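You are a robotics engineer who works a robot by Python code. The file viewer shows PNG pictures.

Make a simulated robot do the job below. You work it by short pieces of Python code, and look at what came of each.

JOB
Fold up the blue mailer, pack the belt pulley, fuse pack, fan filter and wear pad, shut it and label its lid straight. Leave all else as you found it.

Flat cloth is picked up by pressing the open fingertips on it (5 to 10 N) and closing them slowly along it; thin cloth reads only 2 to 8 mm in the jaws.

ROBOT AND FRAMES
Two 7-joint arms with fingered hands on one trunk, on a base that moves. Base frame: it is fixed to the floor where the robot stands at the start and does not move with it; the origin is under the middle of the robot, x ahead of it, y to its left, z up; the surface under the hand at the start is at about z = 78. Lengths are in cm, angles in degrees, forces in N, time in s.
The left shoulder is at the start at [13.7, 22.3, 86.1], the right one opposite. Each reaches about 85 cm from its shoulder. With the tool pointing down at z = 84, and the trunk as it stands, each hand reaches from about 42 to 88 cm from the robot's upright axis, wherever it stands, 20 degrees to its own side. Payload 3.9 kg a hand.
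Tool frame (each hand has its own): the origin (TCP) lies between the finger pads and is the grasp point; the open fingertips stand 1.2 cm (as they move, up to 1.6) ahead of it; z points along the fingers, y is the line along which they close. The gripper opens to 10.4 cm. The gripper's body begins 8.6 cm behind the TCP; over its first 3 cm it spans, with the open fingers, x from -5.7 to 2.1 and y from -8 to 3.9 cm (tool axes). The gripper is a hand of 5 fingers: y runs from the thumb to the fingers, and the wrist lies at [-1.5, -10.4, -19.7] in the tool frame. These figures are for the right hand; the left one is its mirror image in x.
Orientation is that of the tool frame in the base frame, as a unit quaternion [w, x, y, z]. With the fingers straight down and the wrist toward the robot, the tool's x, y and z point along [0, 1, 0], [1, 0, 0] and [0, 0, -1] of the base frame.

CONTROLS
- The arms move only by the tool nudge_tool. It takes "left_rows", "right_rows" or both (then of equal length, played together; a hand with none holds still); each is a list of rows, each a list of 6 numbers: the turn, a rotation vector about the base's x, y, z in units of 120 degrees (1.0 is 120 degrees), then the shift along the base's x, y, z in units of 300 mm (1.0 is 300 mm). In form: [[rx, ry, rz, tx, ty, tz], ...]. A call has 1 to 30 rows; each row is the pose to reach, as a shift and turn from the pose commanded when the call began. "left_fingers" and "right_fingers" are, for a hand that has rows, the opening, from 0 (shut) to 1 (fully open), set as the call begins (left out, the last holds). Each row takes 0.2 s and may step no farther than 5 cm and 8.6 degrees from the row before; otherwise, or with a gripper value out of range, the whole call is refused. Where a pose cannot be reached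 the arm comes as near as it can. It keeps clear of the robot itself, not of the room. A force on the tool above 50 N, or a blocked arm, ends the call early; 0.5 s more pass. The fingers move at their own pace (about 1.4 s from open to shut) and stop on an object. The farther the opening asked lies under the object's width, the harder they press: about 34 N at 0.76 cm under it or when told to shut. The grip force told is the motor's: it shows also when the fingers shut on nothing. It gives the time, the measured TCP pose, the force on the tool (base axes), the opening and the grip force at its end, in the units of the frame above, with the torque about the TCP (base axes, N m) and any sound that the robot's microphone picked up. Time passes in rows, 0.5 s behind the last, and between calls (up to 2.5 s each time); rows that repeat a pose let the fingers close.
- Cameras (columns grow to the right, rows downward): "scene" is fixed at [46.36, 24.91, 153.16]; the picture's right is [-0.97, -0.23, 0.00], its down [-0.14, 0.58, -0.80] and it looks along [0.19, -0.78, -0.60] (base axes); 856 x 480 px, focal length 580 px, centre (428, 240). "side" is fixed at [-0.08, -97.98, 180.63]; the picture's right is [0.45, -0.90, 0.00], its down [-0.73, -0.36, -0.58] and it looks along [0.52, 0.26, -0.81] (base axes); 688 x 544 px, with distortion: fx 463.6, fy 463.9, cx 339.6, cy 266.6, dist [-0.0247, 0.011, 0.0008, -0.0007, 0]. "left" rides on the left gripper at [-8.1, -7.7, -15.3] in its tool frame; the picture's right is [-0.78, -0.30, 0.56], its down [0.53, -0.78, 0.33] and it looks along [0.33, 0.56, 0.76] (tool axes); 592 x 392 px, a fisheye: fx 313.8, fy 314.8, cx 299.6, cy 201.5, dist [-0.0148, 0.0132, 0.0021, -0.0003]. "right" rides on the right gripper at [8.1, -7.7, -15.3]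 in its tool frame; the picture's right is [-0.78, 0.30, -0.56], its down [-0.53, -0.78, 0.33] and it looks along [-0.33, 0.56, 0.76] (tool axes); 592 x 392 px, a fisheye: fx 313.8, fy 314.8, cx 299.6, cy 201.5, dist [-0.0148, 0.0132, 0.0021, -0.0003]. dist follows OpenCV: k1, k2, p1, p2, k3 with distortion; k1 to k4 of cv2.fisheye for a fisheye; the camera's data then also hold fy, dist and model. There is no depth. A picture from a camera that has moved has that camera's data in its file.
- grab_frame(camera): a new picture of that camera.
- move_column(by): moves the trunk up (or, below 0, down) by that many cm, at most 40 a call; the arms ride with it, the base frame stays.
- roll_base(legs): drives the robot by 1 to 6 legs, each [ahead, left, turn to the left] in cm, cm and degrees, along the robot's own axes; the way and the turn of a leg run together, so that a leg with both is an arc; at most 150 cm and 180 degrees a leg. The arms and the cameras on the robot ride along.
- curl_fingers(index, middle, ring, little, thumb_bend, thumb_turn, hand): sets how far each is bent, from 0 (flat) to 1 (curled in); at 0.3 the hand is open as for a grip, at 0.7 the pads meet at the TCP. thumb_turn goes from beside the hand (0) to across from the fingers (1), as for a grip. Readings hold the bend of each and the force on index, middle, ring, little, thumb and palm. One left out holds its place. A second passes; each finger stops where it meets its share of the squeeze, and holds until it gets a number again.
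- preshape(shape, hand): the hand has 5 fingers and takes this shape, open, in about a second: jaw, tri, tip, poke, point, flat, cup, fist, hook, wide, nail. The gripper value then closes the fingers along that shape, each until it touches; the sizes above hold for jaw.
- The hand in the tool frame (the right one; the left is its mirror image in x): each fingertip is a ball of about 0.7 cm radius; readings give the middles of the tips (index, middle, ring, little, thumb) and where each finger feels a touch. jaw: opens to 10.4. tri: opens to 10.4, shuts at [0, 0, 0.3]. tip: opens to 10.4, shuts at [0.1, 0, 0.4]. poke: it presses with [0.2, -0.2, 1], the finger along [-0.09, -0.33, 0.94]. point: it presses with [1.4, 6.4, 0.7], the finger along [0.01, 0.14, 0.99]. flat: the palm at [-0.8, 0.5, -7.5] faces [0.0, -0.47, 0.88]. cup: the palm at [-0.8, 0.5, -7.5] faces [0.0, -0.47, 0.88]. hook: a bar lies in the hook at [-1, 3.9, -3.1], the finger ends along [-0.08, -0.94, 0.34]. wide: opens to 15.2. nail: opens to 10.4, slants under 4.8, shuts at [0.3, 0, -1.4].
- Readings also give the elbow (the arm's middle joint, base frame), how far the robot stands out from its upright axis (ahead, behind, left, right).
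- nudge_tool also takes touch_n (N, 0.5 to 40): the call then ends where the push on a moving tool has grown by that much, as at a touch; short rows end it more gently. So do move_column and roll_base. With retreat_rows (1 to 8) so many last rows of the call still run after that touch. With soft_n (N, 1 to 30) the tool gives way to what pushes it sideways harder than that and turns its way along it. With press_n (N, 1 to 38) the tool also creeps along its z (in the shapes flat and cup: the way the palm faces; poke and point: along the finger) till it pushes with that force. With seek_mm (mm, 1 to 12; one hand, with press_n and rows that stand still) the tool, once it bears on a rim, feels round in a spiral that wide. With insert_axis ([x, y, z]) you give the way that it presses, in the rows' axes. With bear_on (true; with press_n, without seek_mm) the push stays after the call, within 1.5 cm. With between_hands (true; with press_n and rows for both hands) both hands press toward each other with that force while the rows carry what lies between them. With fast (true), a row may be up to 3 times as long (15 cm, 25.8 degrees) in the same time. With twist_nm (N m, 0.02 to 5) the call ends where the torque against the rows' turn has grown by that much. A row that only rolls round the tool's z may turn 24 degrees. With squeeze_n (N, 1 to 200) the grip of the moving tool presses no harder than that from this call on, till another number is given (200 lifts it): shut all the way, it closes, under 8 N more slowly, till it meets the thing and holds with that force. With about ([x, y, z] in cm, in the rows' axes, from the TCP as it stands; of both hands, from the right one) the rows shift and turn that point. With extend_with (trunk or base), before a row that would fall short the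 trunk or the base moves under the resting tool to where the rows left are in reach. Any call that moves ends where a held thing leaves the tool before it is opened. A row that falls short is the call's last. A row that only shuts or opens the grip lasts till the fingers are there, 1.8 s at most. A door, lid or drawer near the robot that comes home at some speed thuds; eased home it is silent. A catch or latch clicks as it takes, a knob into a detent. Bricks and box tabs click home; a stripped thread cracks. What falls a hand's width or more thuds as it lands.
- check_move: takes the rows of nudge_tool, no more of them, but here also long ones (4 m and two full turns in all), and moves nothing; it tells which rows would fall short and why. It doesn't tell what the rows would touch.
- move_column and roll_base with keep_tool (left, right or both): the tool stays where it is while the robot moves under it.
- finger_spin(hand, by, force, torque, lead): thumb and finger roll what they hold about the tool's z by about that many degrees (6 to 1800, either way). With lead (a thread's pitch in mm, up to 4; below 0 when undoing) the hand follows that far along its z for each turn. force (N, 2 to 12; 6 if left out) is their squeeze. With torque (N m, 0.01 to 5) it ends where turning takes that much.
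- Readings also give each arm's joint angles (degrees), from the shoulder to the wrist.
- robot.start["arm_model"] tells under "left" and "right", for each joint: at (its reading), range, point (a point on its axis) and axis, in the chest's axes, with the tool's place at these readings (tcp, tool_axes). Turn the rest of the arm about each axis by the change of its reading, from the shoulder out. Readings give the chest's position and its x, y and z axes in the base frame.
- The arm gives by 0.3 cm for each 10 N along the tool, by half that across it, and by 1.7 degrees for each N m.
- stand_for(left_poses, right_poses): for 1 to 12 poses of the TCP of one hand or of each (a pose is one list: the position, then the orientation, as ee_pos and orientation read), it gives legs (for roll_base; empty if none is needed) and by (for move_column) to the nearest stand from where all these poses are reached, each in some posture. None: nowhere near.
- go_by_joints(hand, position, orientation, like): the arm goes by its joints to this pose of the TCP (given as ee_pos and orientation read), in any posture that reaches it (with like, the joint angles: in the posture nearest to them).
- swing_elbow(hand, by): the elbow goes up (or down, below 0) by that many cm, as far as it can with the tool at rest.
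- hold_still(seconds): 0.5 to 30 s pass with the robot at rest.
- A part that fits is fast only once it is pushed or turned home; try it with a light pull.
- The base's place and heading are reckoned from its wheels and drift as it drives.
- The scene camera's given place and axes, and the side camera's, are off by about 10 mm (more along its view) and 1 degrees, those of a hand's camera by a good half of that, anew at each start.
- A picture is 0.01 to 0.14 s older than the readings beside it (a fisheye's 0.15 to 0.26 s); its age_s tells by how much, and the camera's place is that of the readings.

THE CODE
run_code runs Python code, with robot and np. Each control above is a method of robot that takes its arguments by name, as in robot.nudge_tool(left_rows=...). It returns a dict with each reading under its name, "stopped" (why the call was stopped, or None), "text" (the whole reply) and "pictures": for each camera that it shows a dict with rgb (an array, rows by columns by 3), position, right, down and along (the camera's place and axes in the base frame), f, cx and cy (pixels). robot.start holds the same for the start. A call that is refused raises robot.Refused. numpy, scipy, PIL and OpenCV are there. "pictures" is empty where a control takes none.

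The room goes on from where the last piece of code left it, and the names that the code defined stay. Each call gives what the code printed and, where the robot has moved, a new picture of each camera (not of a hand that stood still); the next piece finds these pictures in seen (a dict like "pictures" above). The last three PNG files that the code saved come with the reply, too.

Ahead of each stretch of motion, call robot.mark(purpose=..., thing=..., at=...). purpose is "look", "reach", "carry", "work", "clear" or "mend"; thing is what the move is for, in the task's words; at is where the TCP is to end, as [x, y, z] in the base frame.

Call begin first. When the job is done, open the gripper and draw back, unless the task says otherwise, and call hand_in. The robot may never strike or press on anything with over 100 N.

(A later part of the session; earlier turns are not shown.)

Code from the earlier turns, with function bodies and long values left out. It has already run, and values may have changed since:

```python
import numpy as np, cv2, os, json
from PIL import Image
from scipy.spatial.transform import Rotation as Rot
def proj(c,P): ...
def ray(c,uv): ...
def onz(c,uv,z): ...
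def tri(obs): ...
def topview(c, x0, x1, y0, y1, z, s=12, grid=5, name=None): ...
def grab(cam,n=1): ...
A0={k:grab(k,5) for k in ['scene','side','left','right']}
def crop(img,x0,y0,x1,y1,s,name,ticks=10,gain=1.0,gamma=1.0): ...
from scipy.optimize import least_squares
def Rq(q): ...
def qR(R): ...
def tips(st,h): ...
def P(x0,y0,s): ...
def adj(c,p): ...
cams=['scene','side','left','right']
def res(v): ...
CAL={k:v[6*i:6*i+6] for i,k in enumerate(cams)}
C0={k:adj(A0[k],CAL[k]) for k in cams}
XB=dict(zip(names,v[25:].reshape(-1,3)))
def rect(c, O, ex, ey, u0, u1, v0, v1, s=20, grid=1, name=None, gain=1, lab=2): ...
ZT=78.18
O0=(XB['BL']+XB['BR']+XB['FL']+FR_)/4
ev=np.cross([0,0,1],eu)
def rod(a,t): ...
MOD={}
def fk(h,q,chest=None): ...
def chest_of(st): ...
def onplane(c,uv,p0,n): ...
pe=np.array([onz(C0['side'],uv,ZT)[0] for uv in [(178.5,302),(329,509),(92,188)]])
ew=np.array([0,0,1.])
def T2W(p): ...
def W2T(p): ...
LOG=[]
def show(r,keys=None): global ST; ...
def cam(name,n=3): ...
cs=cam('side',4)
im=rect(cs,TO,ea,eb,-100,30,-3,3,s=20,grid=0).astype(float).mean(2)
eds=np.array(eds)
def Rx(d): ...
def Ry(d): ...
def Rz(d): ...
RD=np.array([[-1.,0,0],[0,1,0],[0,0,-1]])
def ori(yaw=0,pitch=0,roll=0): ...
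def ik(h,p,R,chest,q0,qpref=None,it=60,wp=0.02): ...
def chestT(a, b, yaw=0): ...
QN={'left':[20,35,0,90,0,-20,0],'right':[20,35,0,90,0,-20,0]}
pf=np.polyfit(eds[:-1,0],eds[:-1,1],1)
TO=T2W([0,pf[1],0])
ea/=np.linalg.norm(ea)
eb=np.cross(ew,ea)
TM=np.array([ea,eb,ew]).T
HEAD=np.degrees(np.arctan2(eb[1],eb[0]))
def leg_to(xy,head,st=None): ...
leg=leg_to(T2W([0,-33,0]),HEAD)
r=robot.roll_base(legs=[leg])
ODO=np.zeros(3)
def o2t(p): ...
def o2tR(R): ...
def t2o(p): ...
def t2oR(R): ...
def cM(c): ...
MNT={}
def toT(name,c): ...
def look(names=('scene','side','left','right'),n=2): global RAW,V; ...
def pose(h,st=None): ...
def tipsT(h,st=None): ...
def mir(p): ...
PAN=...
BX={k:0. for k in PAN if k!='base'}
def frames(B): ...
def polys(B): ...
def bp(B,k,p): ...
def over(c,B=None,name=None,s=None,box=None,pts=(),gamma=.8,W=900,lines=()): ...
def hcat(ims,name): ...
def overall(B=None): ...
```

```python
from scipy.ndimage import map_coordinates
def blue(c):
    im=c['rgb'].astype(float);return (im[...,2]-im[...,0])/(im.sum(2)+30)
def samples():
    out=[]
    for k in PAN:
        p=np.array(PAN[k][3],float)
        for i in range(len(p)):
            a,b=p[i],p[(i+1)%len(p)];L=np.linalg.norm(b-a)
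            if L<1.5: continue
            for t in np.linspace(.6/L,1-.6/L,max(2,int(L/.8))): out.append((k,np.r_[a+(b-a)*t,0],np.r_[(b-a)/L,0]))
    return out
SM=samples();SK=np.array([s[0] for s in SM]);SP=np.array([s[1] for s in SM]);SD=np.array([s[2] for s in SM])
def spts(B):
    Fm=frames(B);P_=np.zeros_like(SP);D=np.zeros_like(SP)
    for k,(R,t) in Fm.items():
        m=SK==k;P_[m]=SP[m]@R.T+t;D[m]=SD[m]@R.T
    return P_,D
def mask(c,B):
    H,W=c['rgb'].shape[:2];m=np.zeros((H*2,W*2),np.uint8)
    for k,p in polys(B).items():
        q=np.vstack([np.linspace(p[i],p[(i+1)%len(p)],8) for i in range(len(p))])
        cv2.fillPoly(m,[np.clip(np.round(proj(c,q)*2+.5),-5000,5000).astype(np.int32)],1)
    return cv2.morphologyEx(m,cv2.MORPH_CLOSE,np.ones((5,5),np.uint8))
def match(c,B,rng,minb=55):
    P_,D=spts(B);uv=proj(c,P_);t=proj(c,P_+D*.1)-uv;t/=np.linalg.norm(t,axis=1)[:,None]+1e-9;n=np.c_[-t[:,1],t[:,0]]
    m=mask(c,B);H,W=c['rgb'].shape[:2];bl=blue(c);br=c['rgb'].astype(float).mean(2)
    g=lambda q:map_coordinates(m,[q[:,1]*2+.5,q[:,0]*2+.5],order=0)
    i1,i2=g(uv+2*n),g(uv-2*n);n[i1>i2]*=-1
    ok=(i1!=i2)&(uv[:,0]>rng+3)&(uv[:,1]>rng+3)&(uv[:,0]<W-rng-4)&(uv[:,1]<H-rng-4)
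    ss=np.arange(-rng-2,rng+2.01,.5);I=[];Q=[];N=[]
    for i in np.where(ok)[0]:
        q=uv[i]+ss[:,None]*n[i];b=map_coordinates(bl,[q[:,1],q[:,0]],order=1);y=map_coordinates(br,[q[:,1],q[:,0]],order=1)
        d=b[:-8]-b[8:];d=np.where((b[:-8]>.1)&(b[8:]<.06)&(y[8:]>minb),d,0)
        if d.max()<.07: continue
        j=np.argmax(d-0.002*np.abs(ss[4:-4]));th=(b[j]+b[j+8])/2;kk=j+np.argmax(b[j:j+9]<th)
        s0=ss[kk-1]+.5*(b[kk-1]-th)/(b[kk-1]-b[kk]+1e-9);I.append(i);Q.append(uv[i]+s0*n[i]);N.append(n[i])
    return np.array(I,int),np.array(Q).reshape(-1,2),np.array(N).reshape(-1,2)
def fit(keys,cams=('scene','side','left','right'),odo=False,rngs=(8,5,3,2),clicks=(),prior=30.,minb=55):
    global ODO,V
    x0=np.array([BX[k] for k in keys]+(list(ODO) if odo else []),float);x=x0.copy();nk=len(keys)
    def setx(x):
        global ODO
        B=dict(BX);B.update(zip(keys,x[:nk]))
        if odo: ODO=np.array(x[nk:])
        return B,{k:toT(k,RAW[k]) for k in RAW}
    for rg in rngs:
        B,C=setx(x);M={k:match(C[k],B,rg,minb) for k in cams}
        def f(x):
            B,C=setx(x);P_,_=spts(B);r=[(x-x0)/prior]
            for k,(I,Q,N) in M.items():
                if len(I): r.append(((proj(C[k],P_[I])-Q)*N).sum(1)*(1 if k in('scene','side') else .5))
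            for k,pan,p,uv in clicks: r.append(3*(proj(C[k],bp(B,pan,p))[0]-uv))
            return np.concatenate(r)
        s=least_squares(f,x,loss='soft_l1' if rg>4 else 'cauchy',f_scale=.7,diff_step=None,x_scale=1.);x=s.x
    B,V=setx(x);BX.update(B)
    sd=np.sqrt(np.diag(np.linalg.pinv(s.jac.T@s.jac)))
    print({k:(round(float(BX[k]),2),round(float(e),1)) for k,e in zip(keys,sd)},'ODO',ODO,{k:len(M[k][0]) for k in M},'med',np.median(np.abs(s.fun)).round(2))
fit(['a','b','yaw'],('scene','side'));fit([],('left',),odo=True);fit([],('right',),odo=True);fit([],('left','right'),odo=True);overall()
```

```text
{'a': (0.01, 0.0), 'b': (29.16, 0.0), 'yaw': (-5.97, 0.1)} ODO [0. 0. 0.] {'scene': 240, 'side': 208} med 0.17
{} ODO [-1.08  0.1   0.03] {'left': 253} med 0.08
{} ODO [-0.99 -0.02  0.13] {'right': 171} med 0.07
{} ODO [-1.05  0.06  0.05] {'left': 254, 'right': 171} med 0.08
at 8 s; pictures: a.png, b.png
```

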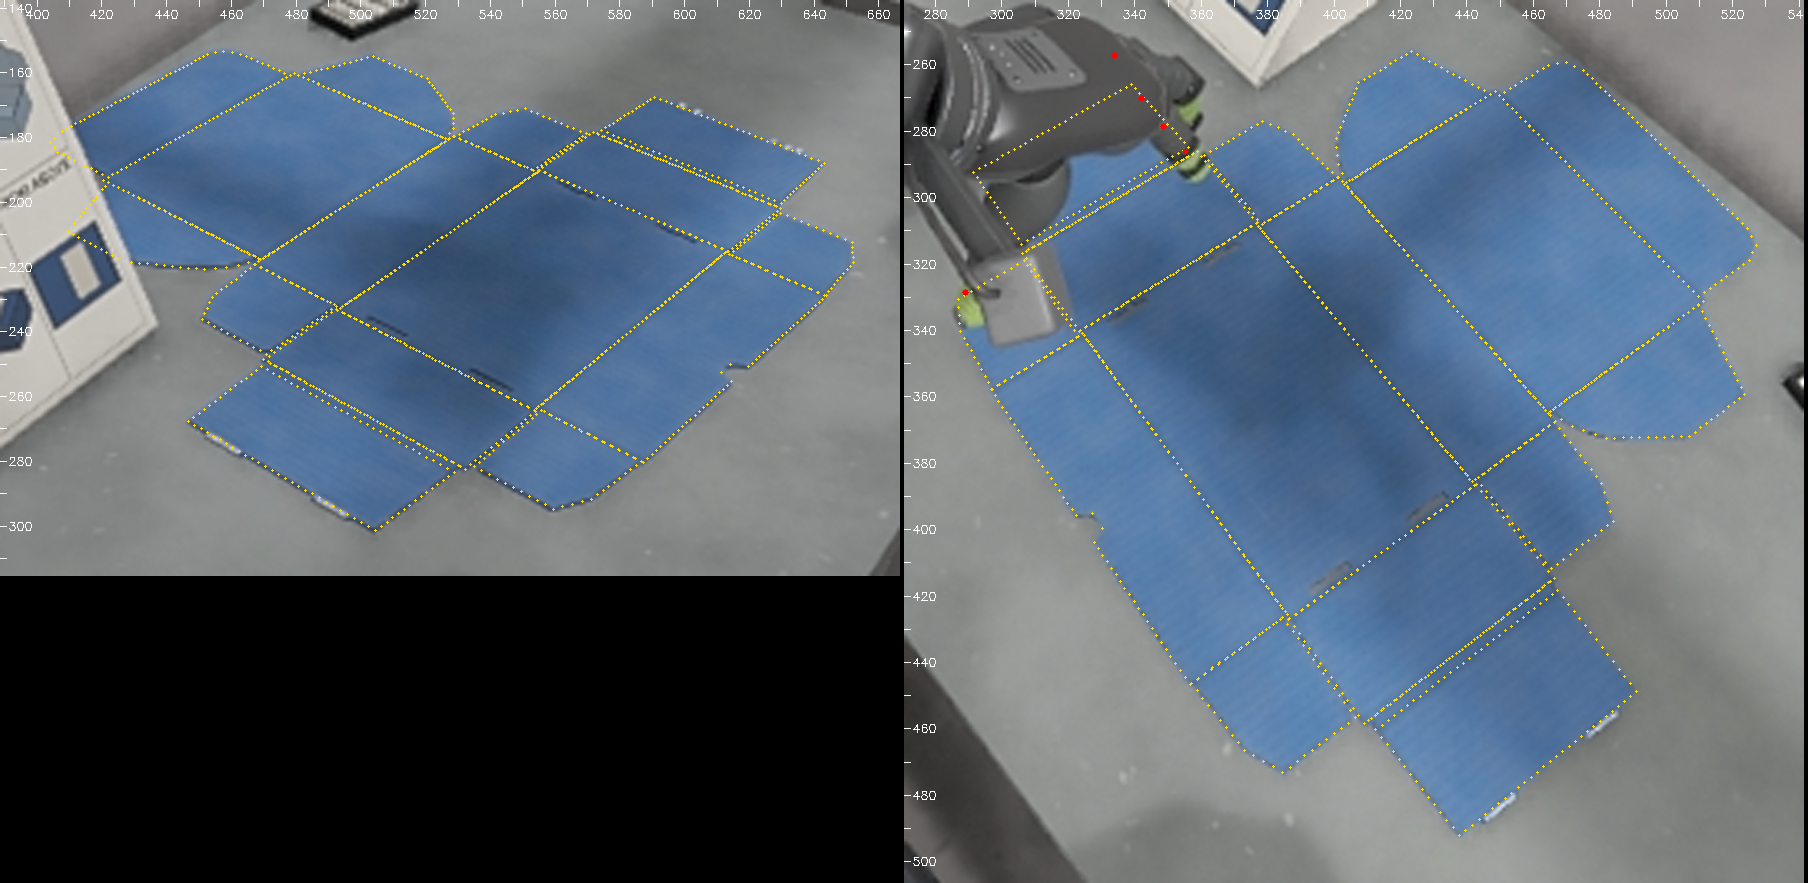

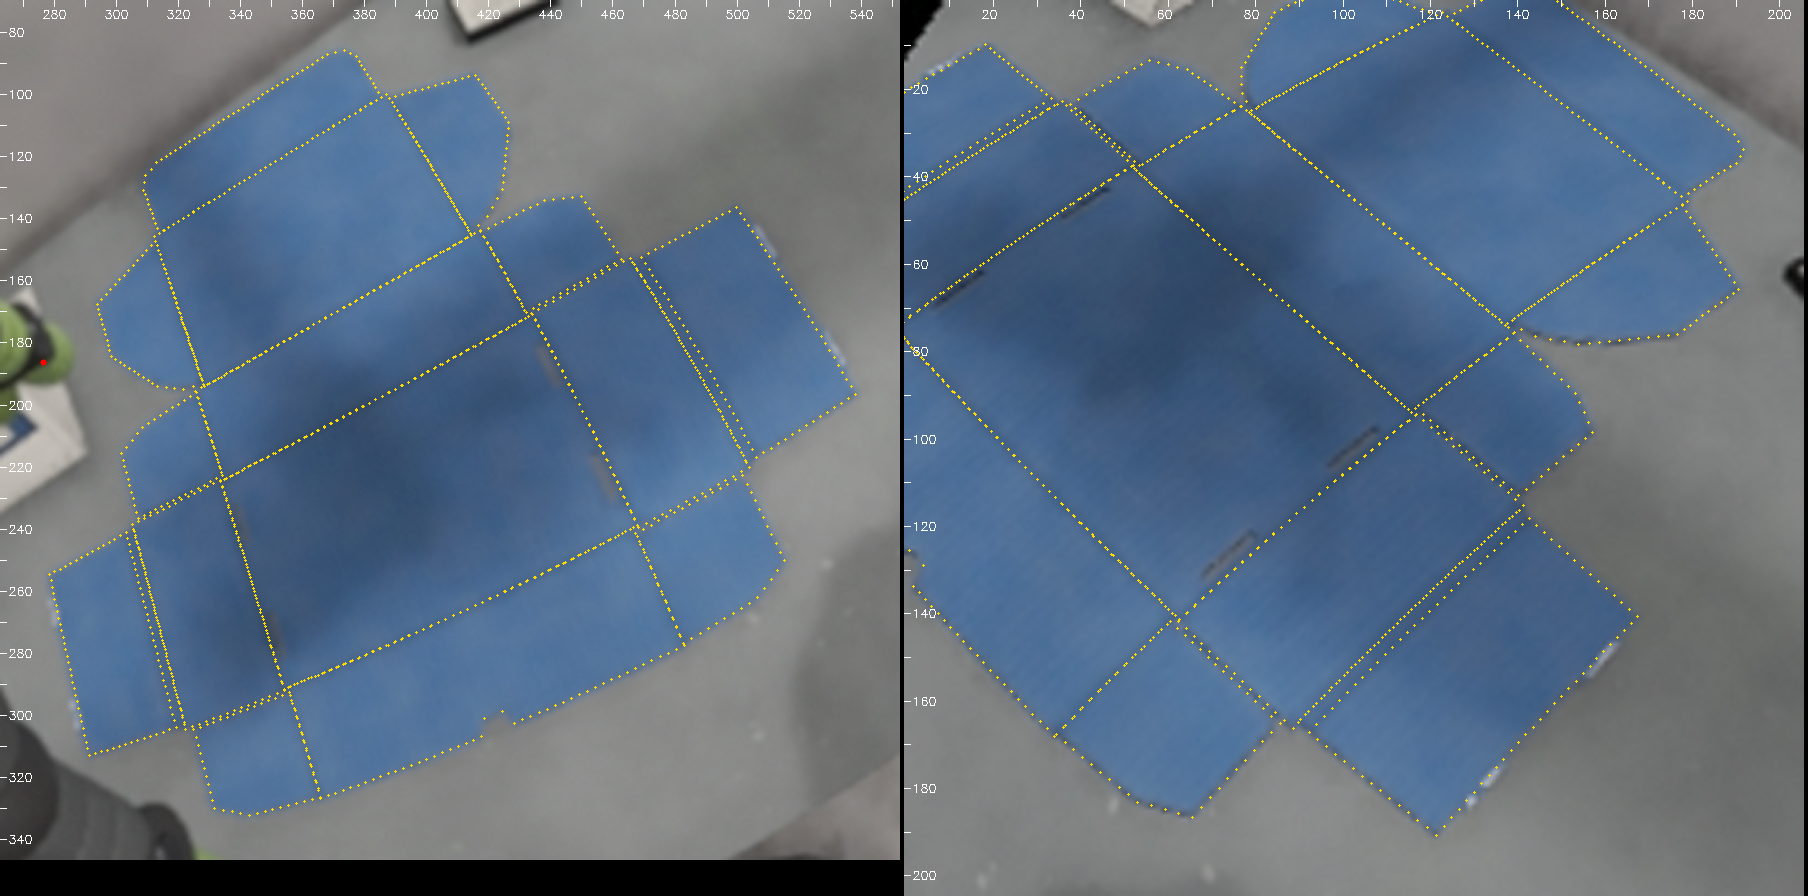

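```python
print(sorted(os.listdir('.')))
print({k:(RAW[k]['position'],RAW[k]['along']) for k in RAW})
for h in('left','right'):
    R=Rq(ST[h+'_orientation']);print(h,R.T@(RAW[h]['position']-ST[h+'_ee_pos']),cM(RAW[h])@R)
    R=Rq(robot.start[h+'_orientation']);print(h,R.T@(A0[h]['position']-robot.start[h+'_ee_pos']),cM(A0[h])@R)
P2={k:grab(k,4) for k in cams};ST2=ST
crop(P2['side']['rgb'],270,230,390,360,9,'a.png')
crop(P2['scene']['rgb'],610,0,720,70,10,'b.png')
```

```text
['.link', '.mark', '.new', '.shown', 'a.png', 'b.png', 'c.png', 'now.json', 'pics', 'printed.txt']
{'scene': (array([ 46.36,  24.91, 153.16]), array([ 0.19, -0.78, -0.6 ])), 'side': (array([ -0.08, -97.98, 180.63]), array([ 0.52,  0.26, -0.81])), 'left': (array([ 17.81, -85.7 , 138.18]), array([ 0.64,  0.08, -0.76])), 'right': (array([  -0.6 , -110.1 ,  135.16]), array([ 0.38, -0.53, -0.76]))}
left [ -8.16  -7.62 -15.32] [[-0.78 -0.3   0.56]
 [ 0.54 -0.78  0.33]
 [ 0.33  0.56  0.76]]
left [ -8.13  -7.63 -15.39] [[-0.78 -0.3   0.56]
 [ 0.53 -0.78  0.33]
 [ 0.33  0.56  0.76]]
right [  8.25  -7.67 -15.26] [[-0.78  0.29 -0.56]
 [-0.53 -0.78  0.33]
 [-0.34  0.56  0.76]]
right [  8.19  -7.62 -15.33] [[-0.78  0.3  -0.56]
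 [-0.54 -0.78  0.33]
 [-0.33  0.56  0.76]]
at 8 s; pictures: a.png, b.png
```

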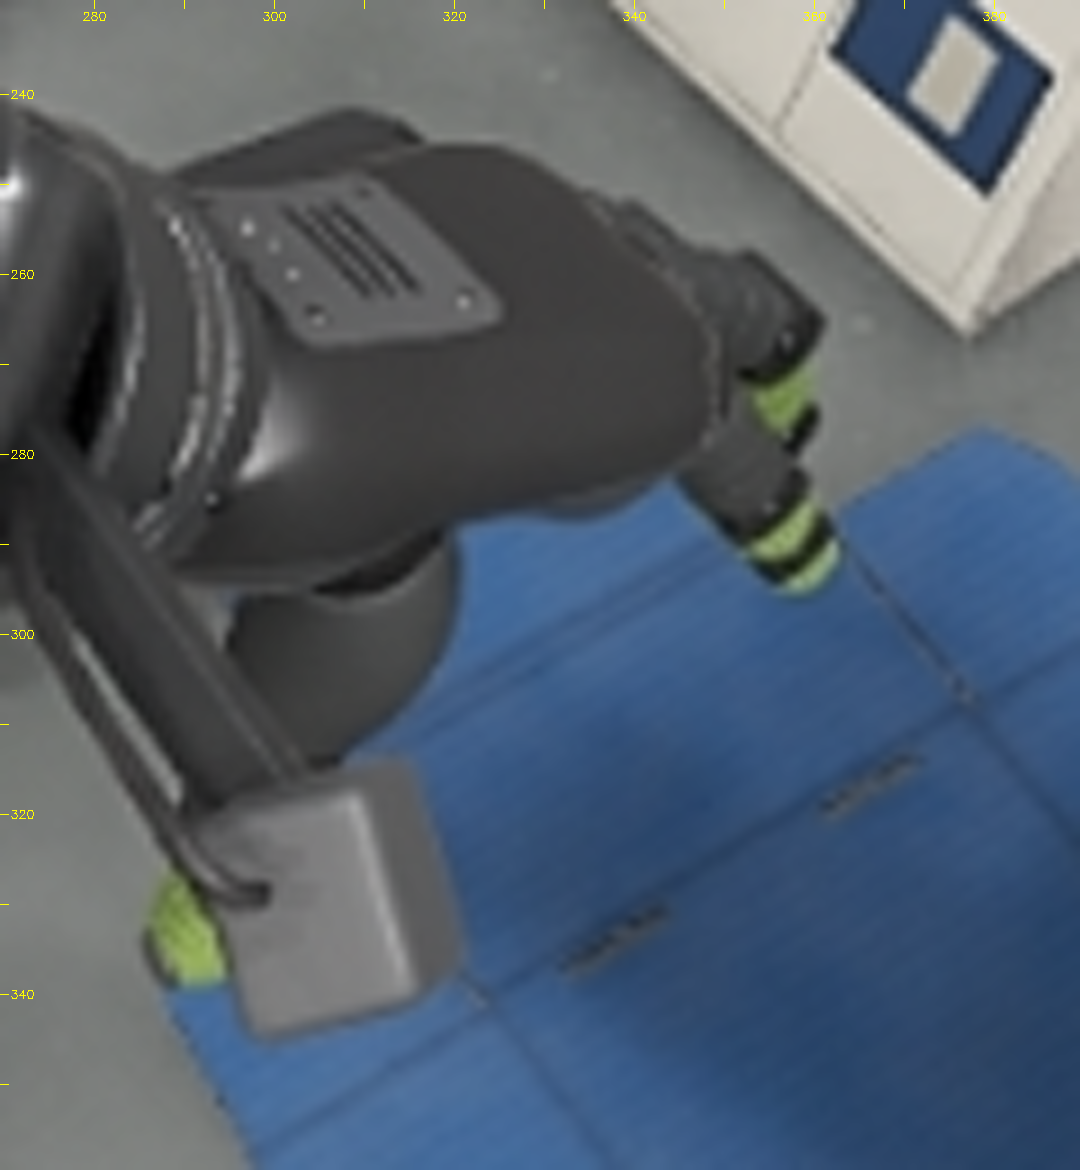

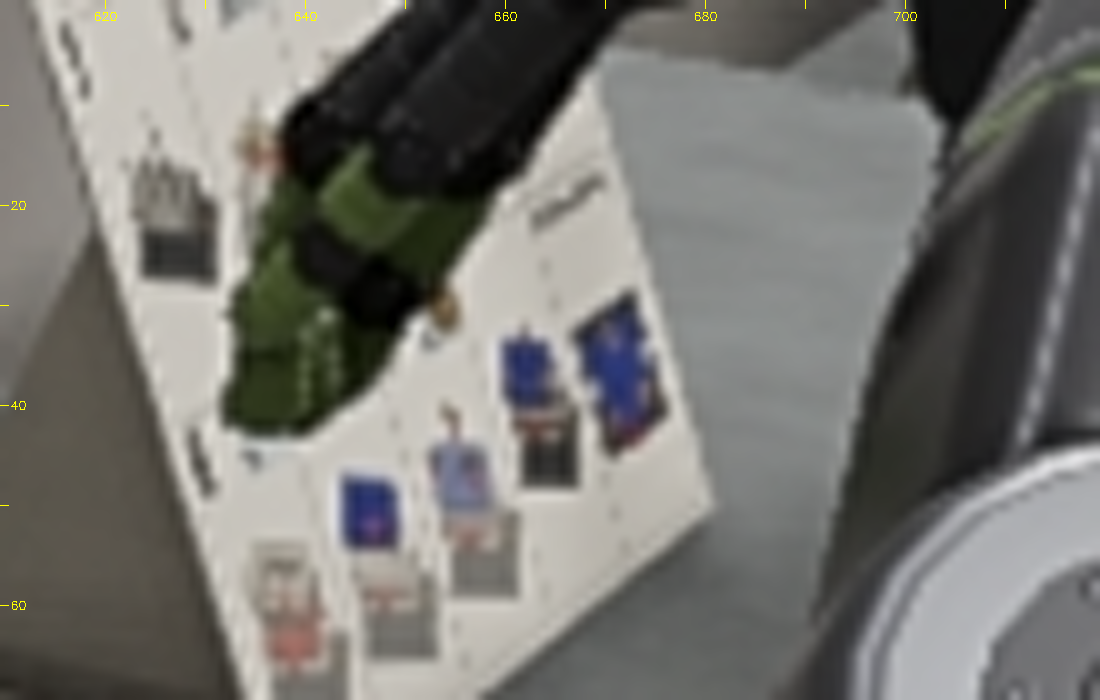

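```python
from scipy.interpolate import PchipInterpolator, CubicSpline
from scipy.spatial.transform import Slerp, RotationSpline
ODO=np.array([-0.5,0.,0.])
def chestNow(st=None):
    st=st or ST;R=np.array(st['chest axes']).T;u,_,vt=np.linalg.svd(R);return (o2t(st['chest position']),o2tR(u@vt))
def path(keys,step=2.5,ang=7.,n=None,ease=True,about=None):
    # smooth path through key poses (p,R); first key = where the hand is. about: tool point that follows the spline
    ab=np.zeros(3) if about is None else np.array(about,float)
    ps=np.array([k[0]+k[1]@ab for k in keys],float);Rs=Rot.from_matrix(np.array([k[1] for k in keys]))
    d=[max(np.linalg.norm(ps[i+1]-ps[i])/step,np.degrees((Rs[i+1]*Rs[i].inv()).magnitude())/ang,.05) for i in range(len(ps)-1)]
    s=np.r_[0,np.cumsum(d)];sp=PchipInterpolator(s,ps,axis=0) if len(ps)>2 else (lambda t:ps[0]+(ps[1]-ps[0])*t/s[-1]);sl=Slerp(s,Rs)
    N=n or max(1,int(np.ceil(s[-1]+(1 if ease and s[-1]>2 else 0))))
    while True:
        w=np.ones(N)
        if ease and N>3: w[0]=w[-1]=.5
        ts=np.minimum(np.cumsum(w)/w.sum()*s[-1],s[-1]);out=[]
        for t in ts: R=sl(t).as_matrix();out.append((np.array(sp(t))-R@ab,R))
        al=[keys[0]]+out
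        ok=all(np.linalg.norm(al[i+1][0]-al[i][0])<4.8 and np.degrees(Rot.from_matrix(al[i+1][1]@al[i][1].T).magnitude())<8.3 for i in range(N))
        if ok or n: return out
        N+=1
def rows(h,ps,ref=None):
    p0,R0=ref or pose(h);out=[]
    for p,R in ps:
        rv=Rot.from_matrix(t2oR(R)@t2oR(R0).T).as_rotvec();out.append([float(x) for x in np.r_[np.degrees(rv)/120,(t2o(p)-t2o(p0))/30]])
    return out
def brief(r,hs=('left','right')):
    global ST
    ST=r;LOG.append({k:v for k,v in r.items() if k!='pictures'})
    t=r['text'].split('\n');print('t',r.get('time_s'),'stopped:',r['stopped'],'|',[x for x in t if not x.startswith(('left_','right_','time_s','chest','trunk','robot x','stands out'))])
    for h in hs:
        p,R=pose(h);print(h,'p',p,'y',R[:,1],'z',R[:,2],'F',TM.T@np.array(r[h+'_wrist_force']),'open',r[h+'_opening'],'ff',r[h+'_finger forces'],'q',np.round(r[h+'_joint angles']),'elb',o2t(r[h+'_elbow']).round())
def run(left=None,right=None,ref={},**kw):
    if left is not None and right is not None:
        n=max(len(left),len(right));left=left+[left[-1]]*(n-len(left));right=right+[right[-1]]*(n-len(right))
    a={}
    if left is not None: a['left_rows']=rows('left',left,ref.get('left'))
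    if right is not None: a['right_rows']=rows('right',right,ref.get('right'))
    r=robot.nudge_tool(**a,**kw);brief(r,[h for h,x in(('left',left),('right',right)) if x is not None]);return r
def check(left=None,right=None):
    a={}
    if left is not None: a['left_rows']=rows('left',left)
    if right is not None: a['right_rows']=rows('right',right)
    print(robot.check_move(**a)['text'])
def mark(purpose,thing,p): robot.mark(purpose=purpose,thing=thing,at=[round(float(x),1) for x in t2o(p)])
def joints(h,p,R,like):
    r=robot.go_by_joints(hand=h,position=[float(x) for x in t2o(p)],orientation=qR(t2oR(R)),like=[float(x) for x in like]);brief(r,[h]);return r
def trace(h,ps,q0=None,ch=None,every=1,pref=None):
    q=np.array(q0 if q0 is not None else ST[h+'_joint angles'],float);ch=ch or chestNow()
    for i,(p,R) in enumerate(ps):
        q,e,er,pts=ik(h,p,R,ch,q,pref,it=14 if pref is None else 60)
        if i%every==0 or i==len(ps)-1 or e>.3: print(i,q.round(),round(e,1),round(er,1),'elb',pts[3].round(),'wr',pts[5].round())
    return q
print(chestNow())
for j2 in(0,15,30):
    print('pref',j2)
    trace('left',[(np.array([-4,26,6.]),ori(-6)),(np.array([-4,1,1.]),ori(0)),(np.array([-4,1,1.]),ori(0,14))],[40,j2,-30,80,0,-80,0],pref=[30,j2+25,-30,90,20,-70,0])
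```

```text
(array([ -0.05, -34.7 ,  36.96]), array([[ 0.01, -1.  ,  0.  ],
       [ 1.  ,  0.01,  0.06],
       [-0.06,  0.  ,  1.  ]]))
pref 0
0 [ 46.   2. -32.  82.   8. -84.  27.] 0.0 0.0 elb [-22.  -7.  14.] wr [-7. 16. 26.]
1 [  6.   3. -41. 127. -20. -98.  34.] 0.0 0.0 elb [-23. -28.   4.] wr [-5. -9. 21.]
2 [ -3.   6. -44. 129. -34. -81.  38.] 0.0 0.0 elb [-25. -33.   4.] wr [ -5. -14.  18.]
pref 15
0 [ 47.   4. -35.  82.  10. -83.  29.] 0.0 0.0 elb [-23.  -7.  14.] wr [-7. 16. 26.]
1 [  8.   6. -43. 127. -17. -99.  38.] 0.0 0.0 elb [-25. -26.   4.] wr [-5. -9. 21.]
2 [ -0.   9. -47. 129. -33. -84.  42.] 0.0 0.0 elb [-26. -31.   4.] wr [ -5. -14.  18.]
pref 30
0 [ 48.   5. -38.  82.  12. -83.  31.] 0.0 0.0 elb [-24.  -6.  15.] wr [-7. 16. 26.]
1 [  11.    9.  -46.  127.  -15. -100.   42.] 0.0 0.0 elb [-26. -25.   5.] wr [-5. -9. 21.]
2 [  2.  11. -50. 129. -32. -85.  45.] 0.0 0.0 elb [-28. -30.   4.] wr [ -5. -14.  18.]
at 8 s; pictures: none, as the robot has not moved
```

```python
g=bp(BX,'base',(-4,-3));print(g)
R0=ori(BX['yaw'],0)
q,e,er,pts=ik('left',np.array([g[0],g[1],8.]),R0,chestNow(),[52,16,-54,82,22,-85,40],None,it=14);print(q,e,er,pts[3])
mark('reach','blue mailer',[g[0],g[1],1.7])
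r=joints('left',np.array([g[0],g[1],8.]),R0,q)
```

```text
[-4.28 26.59  0.15]
[ 57.79  12.71 -50.66  81.33  24.06 -81.35  41.19] 2.3582767822730506e-14 3.122905651833249e-14 [-27.93  -3.61  19.07]
t 11.0 stopped: None | []
left p [-4.3  26.65  7.94] y [ 0.1   0.99 -0.  ] z [ 0. -0. -1.] F [ 0.01 -0.54  0.5 ] open 10.37 ff [0.0, 0.1, 0.0, 0.1, 0.0, 0.1] q [ 58.  13. -51.  82.  24. -82.  41.] elb [-28.  -4.  19.]
at 11 s; pictures: scene, left, side
```

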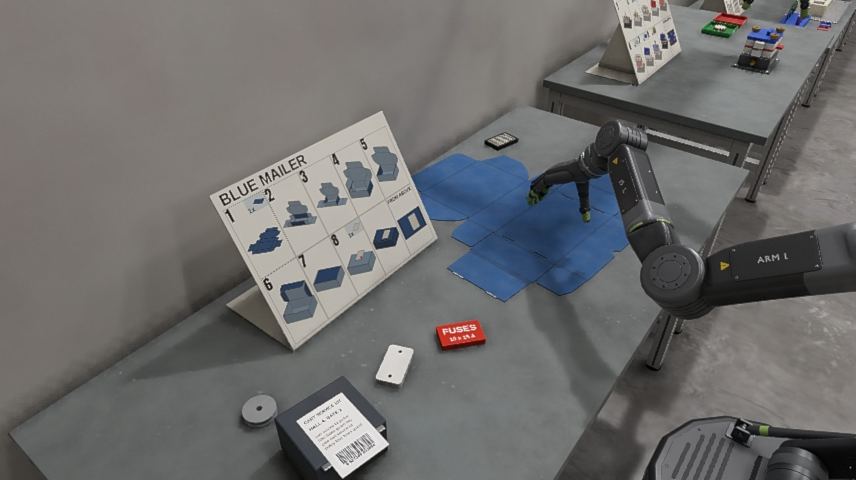

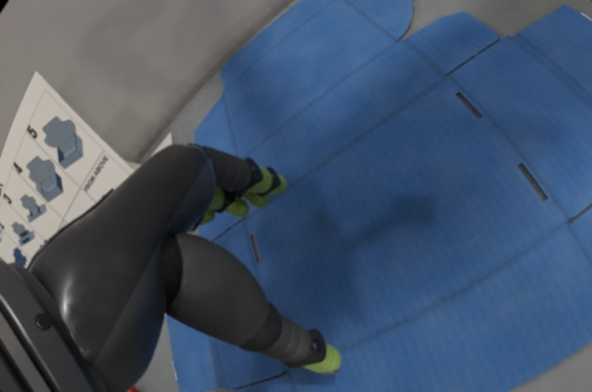

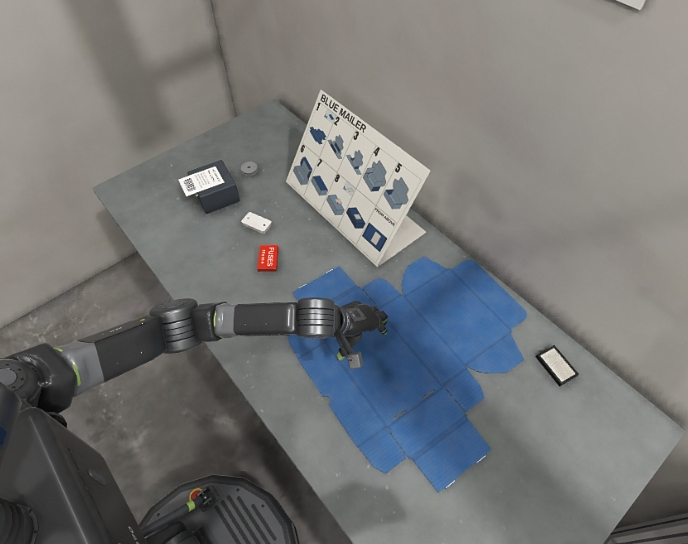

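```python
look(n=4);P3=RAW;ST3=ST
tp=tipsT('left')
hcat([over(V['scene'],box=(510,165,610,240),pts=tp),over(V['side'],box=(320,295,400,380),pts=tp)],'a.png')
over(V['left'],box=(130,0,592,392),pts=tp,name='b.png',W=1500);
```

```text
at 11 s; pictures: a.png, b.png
```

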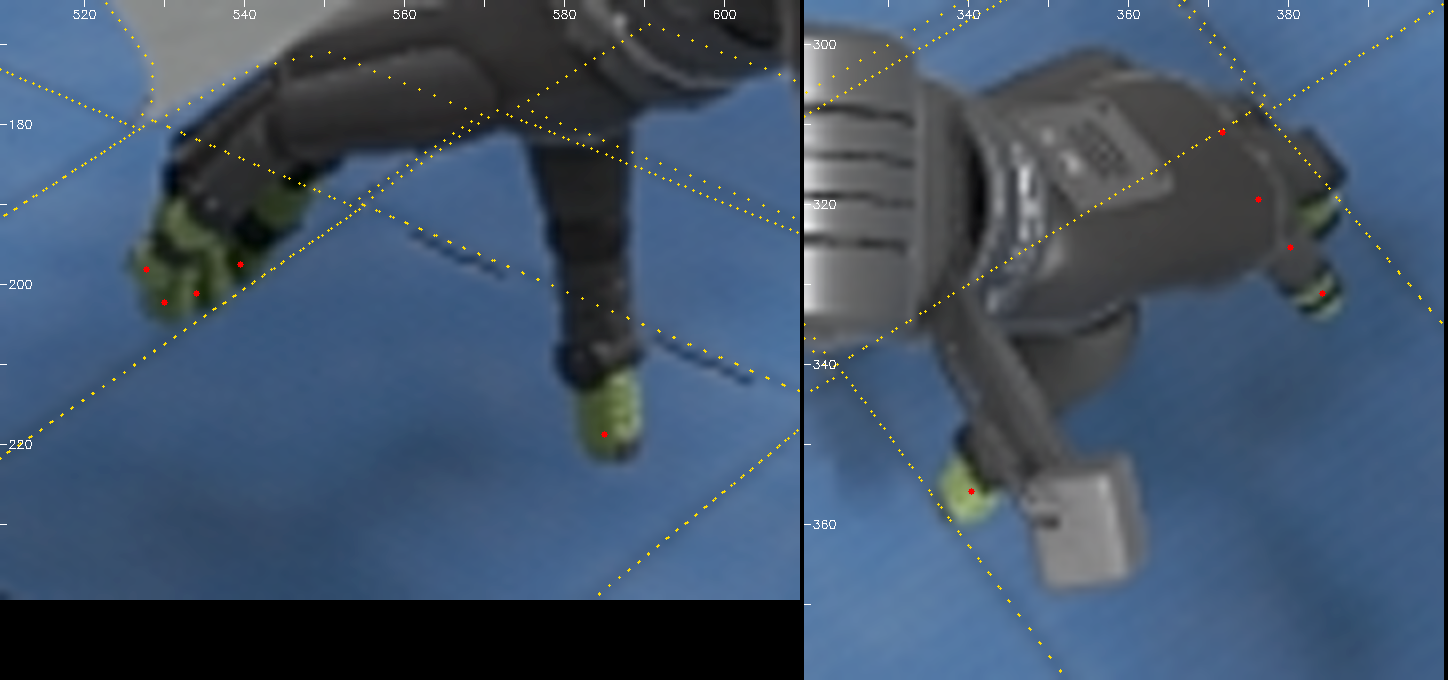

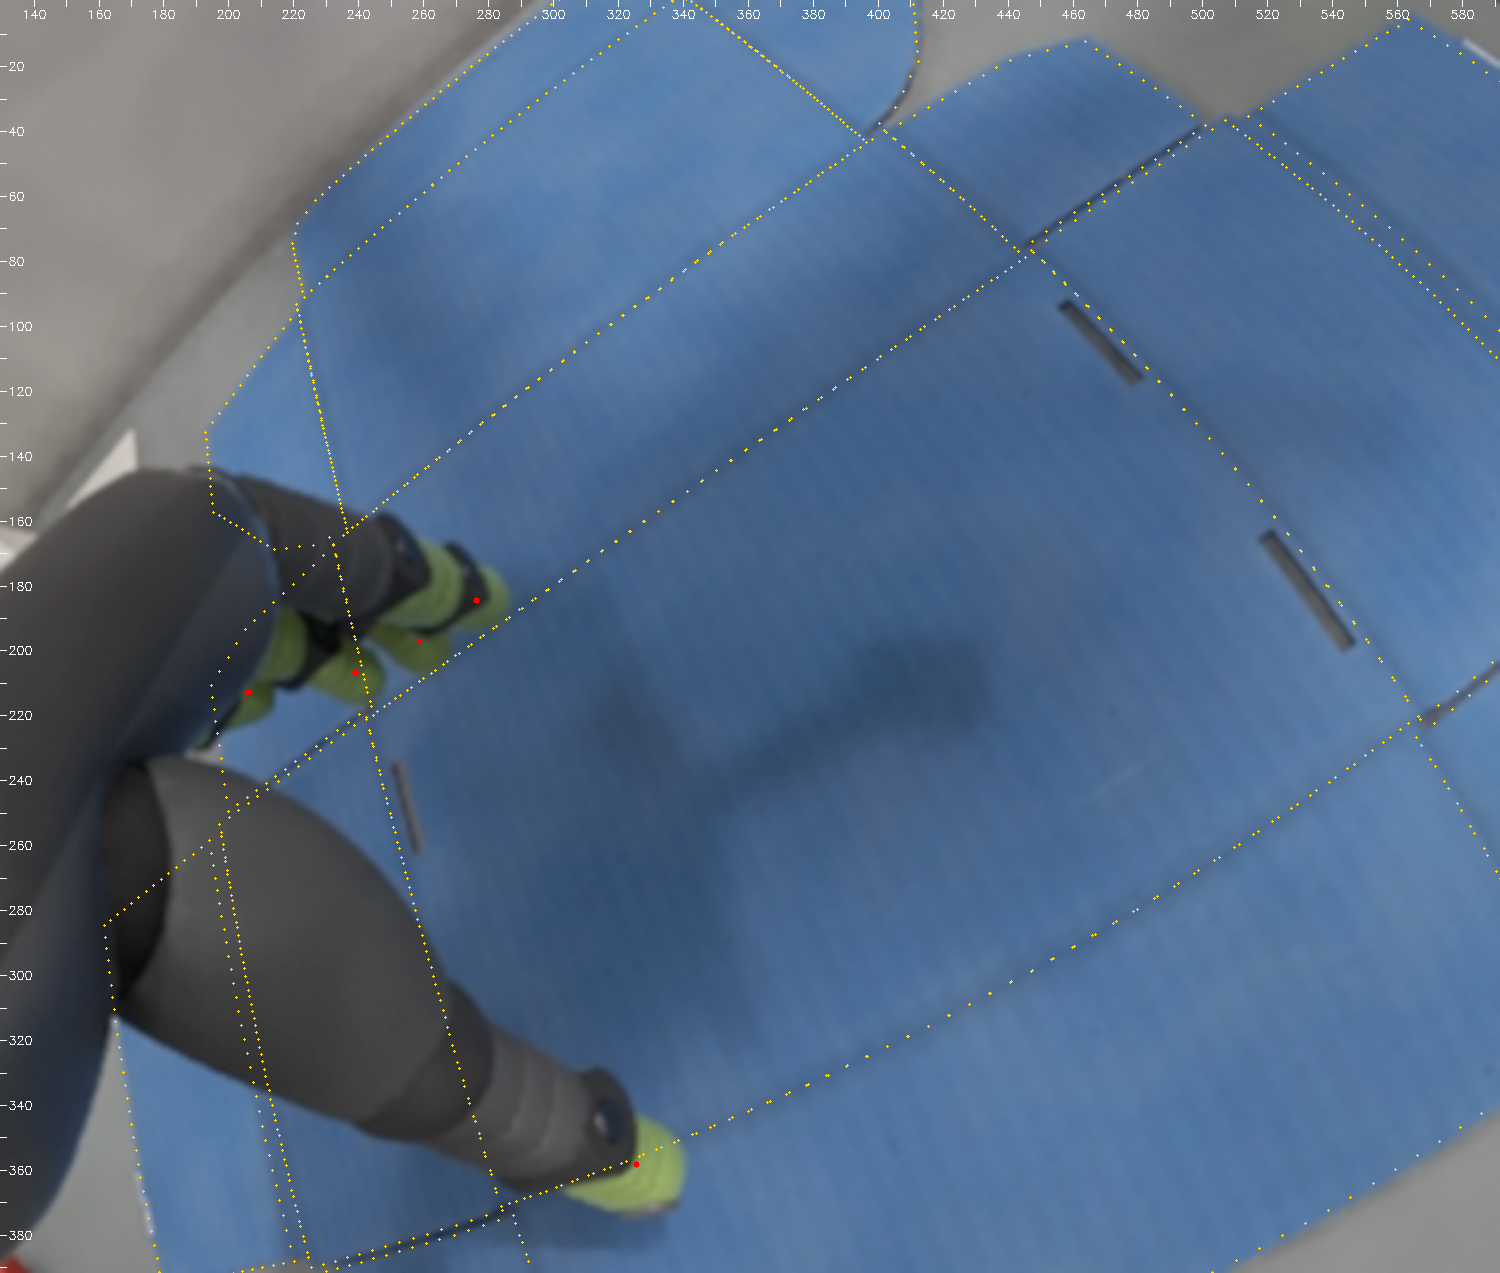

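```python
R0=ori(BX['yaw'],-1.0)
ps=path([pose('left'),(np.array([g[0],g[1],2.9]),R0)],step=1.3)
r=run(left=ps,left_fingers=0.63);print(r['left_fingertips'],tipsT('left'))
```

```text
t 12.5 stopped: None | ["left joints allow a turn about the tool's z of: [90.0, -80.0]"]
left p [-4.19 26.5   3.02] y [ 0.1   0.99 -0.01] z [-0.01 -0.01 -1.  ] F [1.13 0.16 0.5 ] open 6.68 ff [0.0, 0.0, 0.0, 0.1, 0.0, 0.0] q [ 54.  12. -52.  78.  22. -76.  42.] elb [-28.  -5.  17.]
[[-0.56, 3.95, 0.48], [1.1, 4.05, 0.41], [2.65, 4.05, -0.01], [4.26, 4.3, -1.3], [-0.01, -4.03, 0.27]] [[-3.23 30.37  2.49]
 [-4.87 30.64  2.57]
 [-6.41 30.81  3.  ]
 [-7.97 31.24  4.3 ]
 [-4.6  22.49  2.8 ]]
at 13 s; pictures: scene, left, side
```

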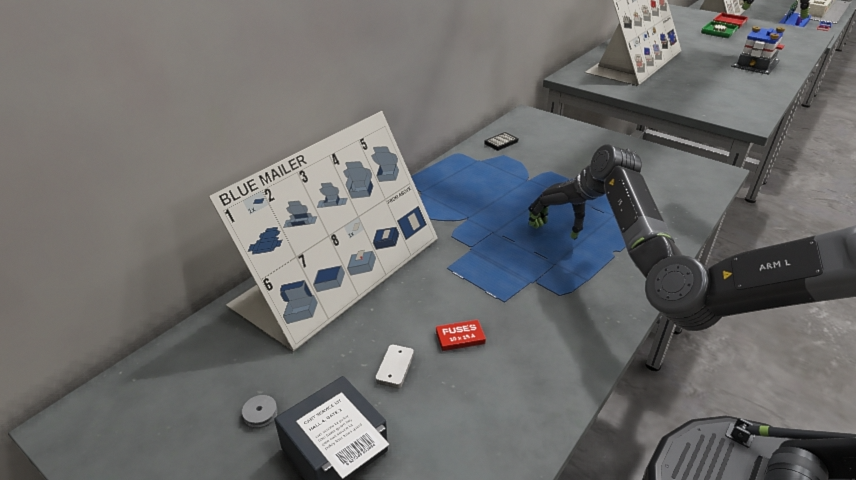

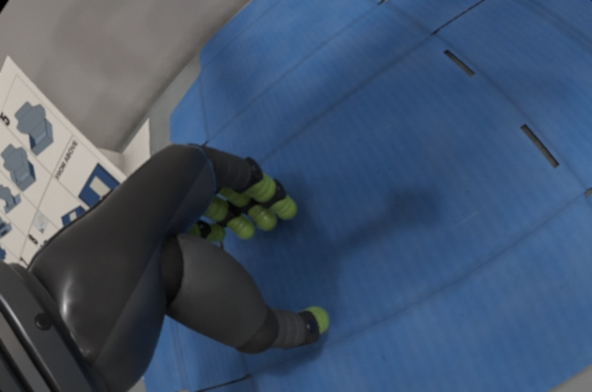

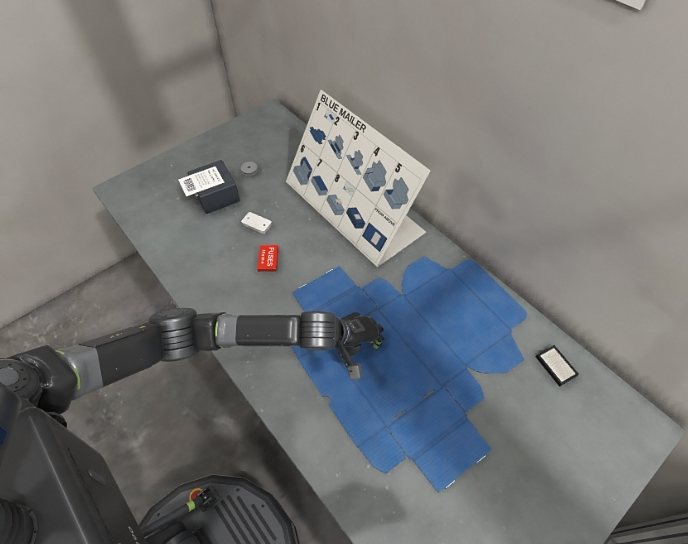

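```python
R0=ori(BX['yaw'],1.2)
p0=pose('left')[0]
ps=[(np.array([g[0],g[1],w]),R0) for w in np.arange(2.6,0.5,-0.3)]
r=run(left=ps,touch_n=4);print(r['left_fingertips'],tipsT('left'))
```

```text
t 14.5 stopped: stopped in row 8 (left hand): the force on the tool changed by as much as was asked; the commanded pose now lies on the row's line, as far along as the tool got | ["left joints allow a turn about the tool's z of: [90.0, -90.0]", "stopped in row 8 (left hand): the force on the tool changed by as much as was asked; the commanded pose now lies on the row's line, as far along as the tool got"]
left p [-4.29 26.64  1.49] y [0.1  0.99 0.02] z [ 0.01  0.02 -1.  ] F [ 0.45 -0.03  1.1 ] open 6.76 ff [0.1, 0.0, 0.1, 0.1, 0.6, 0.1] q [ 52.  13. -52.  78.  19. -73.  42.] elb [-28.  -5.  17.]
[[-0.56, 3.95, 0.48], [1.1, 4.05, 0.41], [2.65, 4.05, -0.01], [4.26, 4.3, -1.3], [0.02, -4.11, 0.37]] [[-3.33 30.52  1.09]
 [-4.97 30.78  1.15]
 [-6.51 30.94  1.56]
 [-8.1  31.33  2.85]
 [-4.73 22.56  1.04]]
at 15 s; pictures: scene, left, side
```

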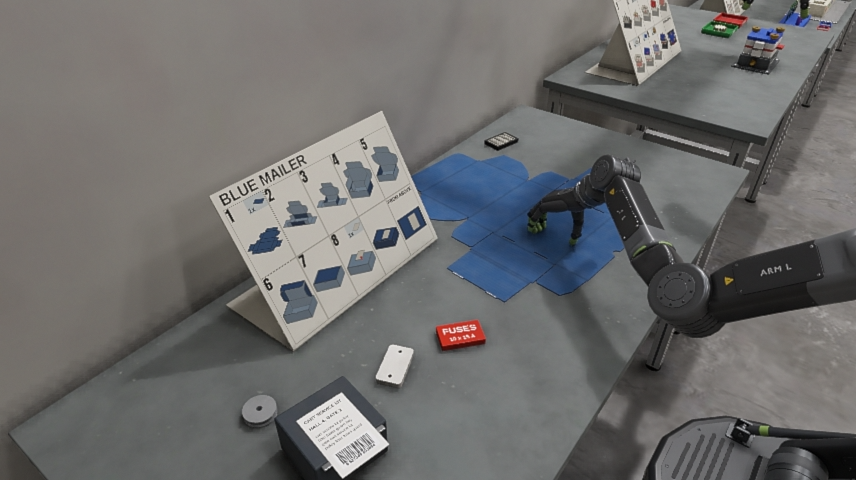

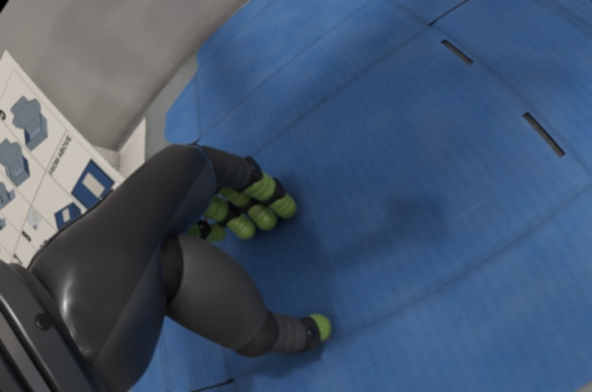

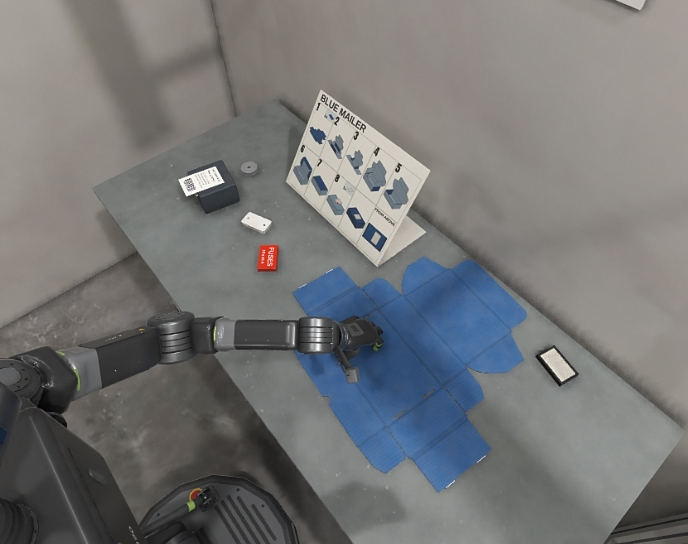

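```python
p0,R0=pose('left')
k1=(np.array([p0[0],p0[1]-0.3,p0[2]-0.12]),ori(-5.9,0.2))
k2=(np.array([-4,1.0,p0[2]-0.12]),ori(0,0.2))
ps=[k1,k1]+path([k1,k2],step=1.5)
check(left=ps)
mark('work','blue mailer',k2[0])
r=run(left=ps,press_n=6);print(r['left_fingertips'],tipsT('left'))
```

```text
every row is in reach
left fingertips at the last pose, as now bent (base frame): [[22.1, -74.2, 79.0], [22.8, -72.7, 79.0], [23.6, -71.3, 79.4], [24.4, -69.9, 80.7], [15.0, -70.5, 79.0]]
t 19.1 stopped: None | ["left joints allow a turn about the tool's z of: [270.0, -40.0]"]
left p [-4.07  1.08  0.92] y [0.01 1.   0.01] z [ 0.    0.01 -1.  ] F [0.72 0.85 3.8 ] open 6.77 ff [0.9, 4.1, 0.0, 0.0, 0.0, 0.0] q [  26.   21.  -61.  128.   -3. -103.   63.] elb [-32. -17.   9.]
[[-0.7, 4.12, 0.4], [1.09, 4.09, 0.43], [2.7, 4.07, 0.06], [4.25, 4.08, -1.24], [0.02, -4.11, 0.37]] [[-3.35  5.2   0.58]
 [-5.14  5.18  0.54]
 [-6.75  5.17  0.91]
 [-8.3   5.17  2.21]
 [-4.12 -3.03  0.5 ]]
at 19 s; pictures: scene, left, side
```

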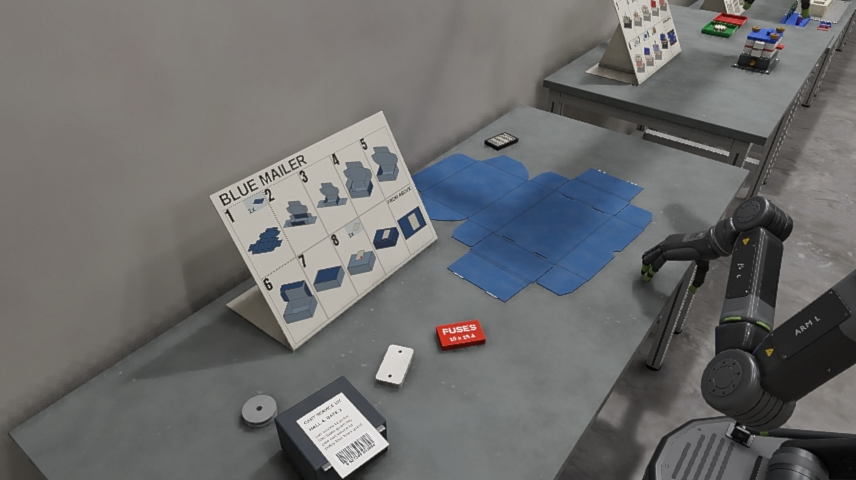

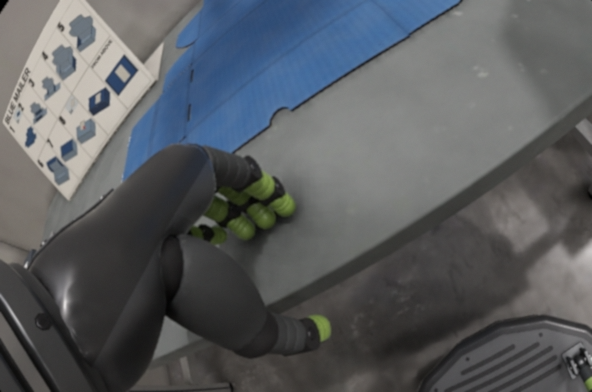

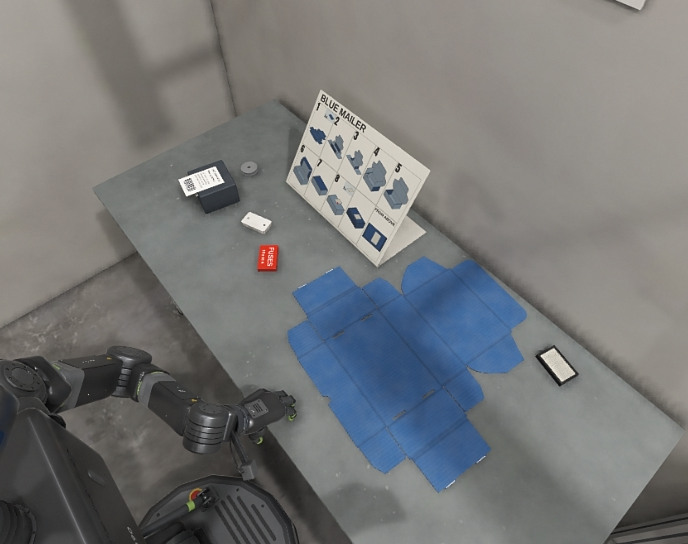

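```python
look(('scene','side'));fit(['a','b','yaw'],('scene','side'))
g=bp(BX,'base',(-1.8,-2.8));print(g)
p0,R0=pose('left');R1=ori(BX['yaw'],-5,0)
ps=path([(p0,R0),(p0+[0.2,2,2.2],ori(-1,-1)),(np.array([g[0],g[1]-3,3.4]),R1),(np.array([g[0],g[1],2.3]),R1)],step=3)
mark('mend','blue mailer',[g[0],g[1],1.3])
r=run(left=ps)
ps=[(np.array([g[0],g[1],w]),R1) for w in np.arange(2.0,0.7,-0.25)]
r=run(left=ps,touch_n=3);print(r['left_fingertips'],tipsT('left'))
```

```text
{'a': (0.01, 0.0), 'b': (29.13, 0.0), 'yaw': (-5.97, 0.1)} ODO [-0.5  0.   0. ] {'scene': 241, 'side': 254} med 0.16
[-2.07 26.54  0.15]
t 21.8 stopped: None | ["left joints allow a turn about the tool's z of: [80.0, -70.0]"]
left p [-2.09 26.51  1.95] y [ 0.1   0.99 -0.1 ] z [-0.01 -0.09 -1.  ] F [-0.07 -0.35 -0.1 ] open 6.6 ff [0.0, 0.0, 0.0, 0.0, 0.0, 0.1] q [ 54.   6. -48.  71.  21. -78.  38.] elb [-24.  -4.  17.]
t 23.3 stopped: stopped in row 5 (left hand): the force on the tool changed by as much as was asked; the commanded pose now lies on the row's line, as far along as the tool got | ["left joints allow a turn about the tool's z of: [80.0, -70.0]", "stopped in row 5 (left hand): the force on the tool changed by as much as was asked; the commanded pose now lies on the row's line, as far along as the tool got"]
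left p [-2.2  26.53  1.58] y [ 0.1   0.99 -0.09] z [-0.01 -0.09 -1.  ] F [ 0.22 -0.01  0.3 ] open 6.48 ff [0.1, 0.5, 0.0, 0.1, 0.0, 0.0] q [ 54.   6. -48.  71.  20. -78.  38.] elb [-24.  -4.  17.]
[[-0.66, 3.97, 0.29], [1.13, 3.84, 0.41], [2.7, 4.07, 0.06], [4.25, 4.08, -1.24], [0.02, -4.11, 0.37]] [[-1.14 30.36  0.92]
 [-2.94 30.41  0.82]
 [-4.47 30.83  1.15]
 [-6.   31.11  2.44]
 [-2.63 22.42  1.59]]
at 23 s; pictures: scene, left, side
```

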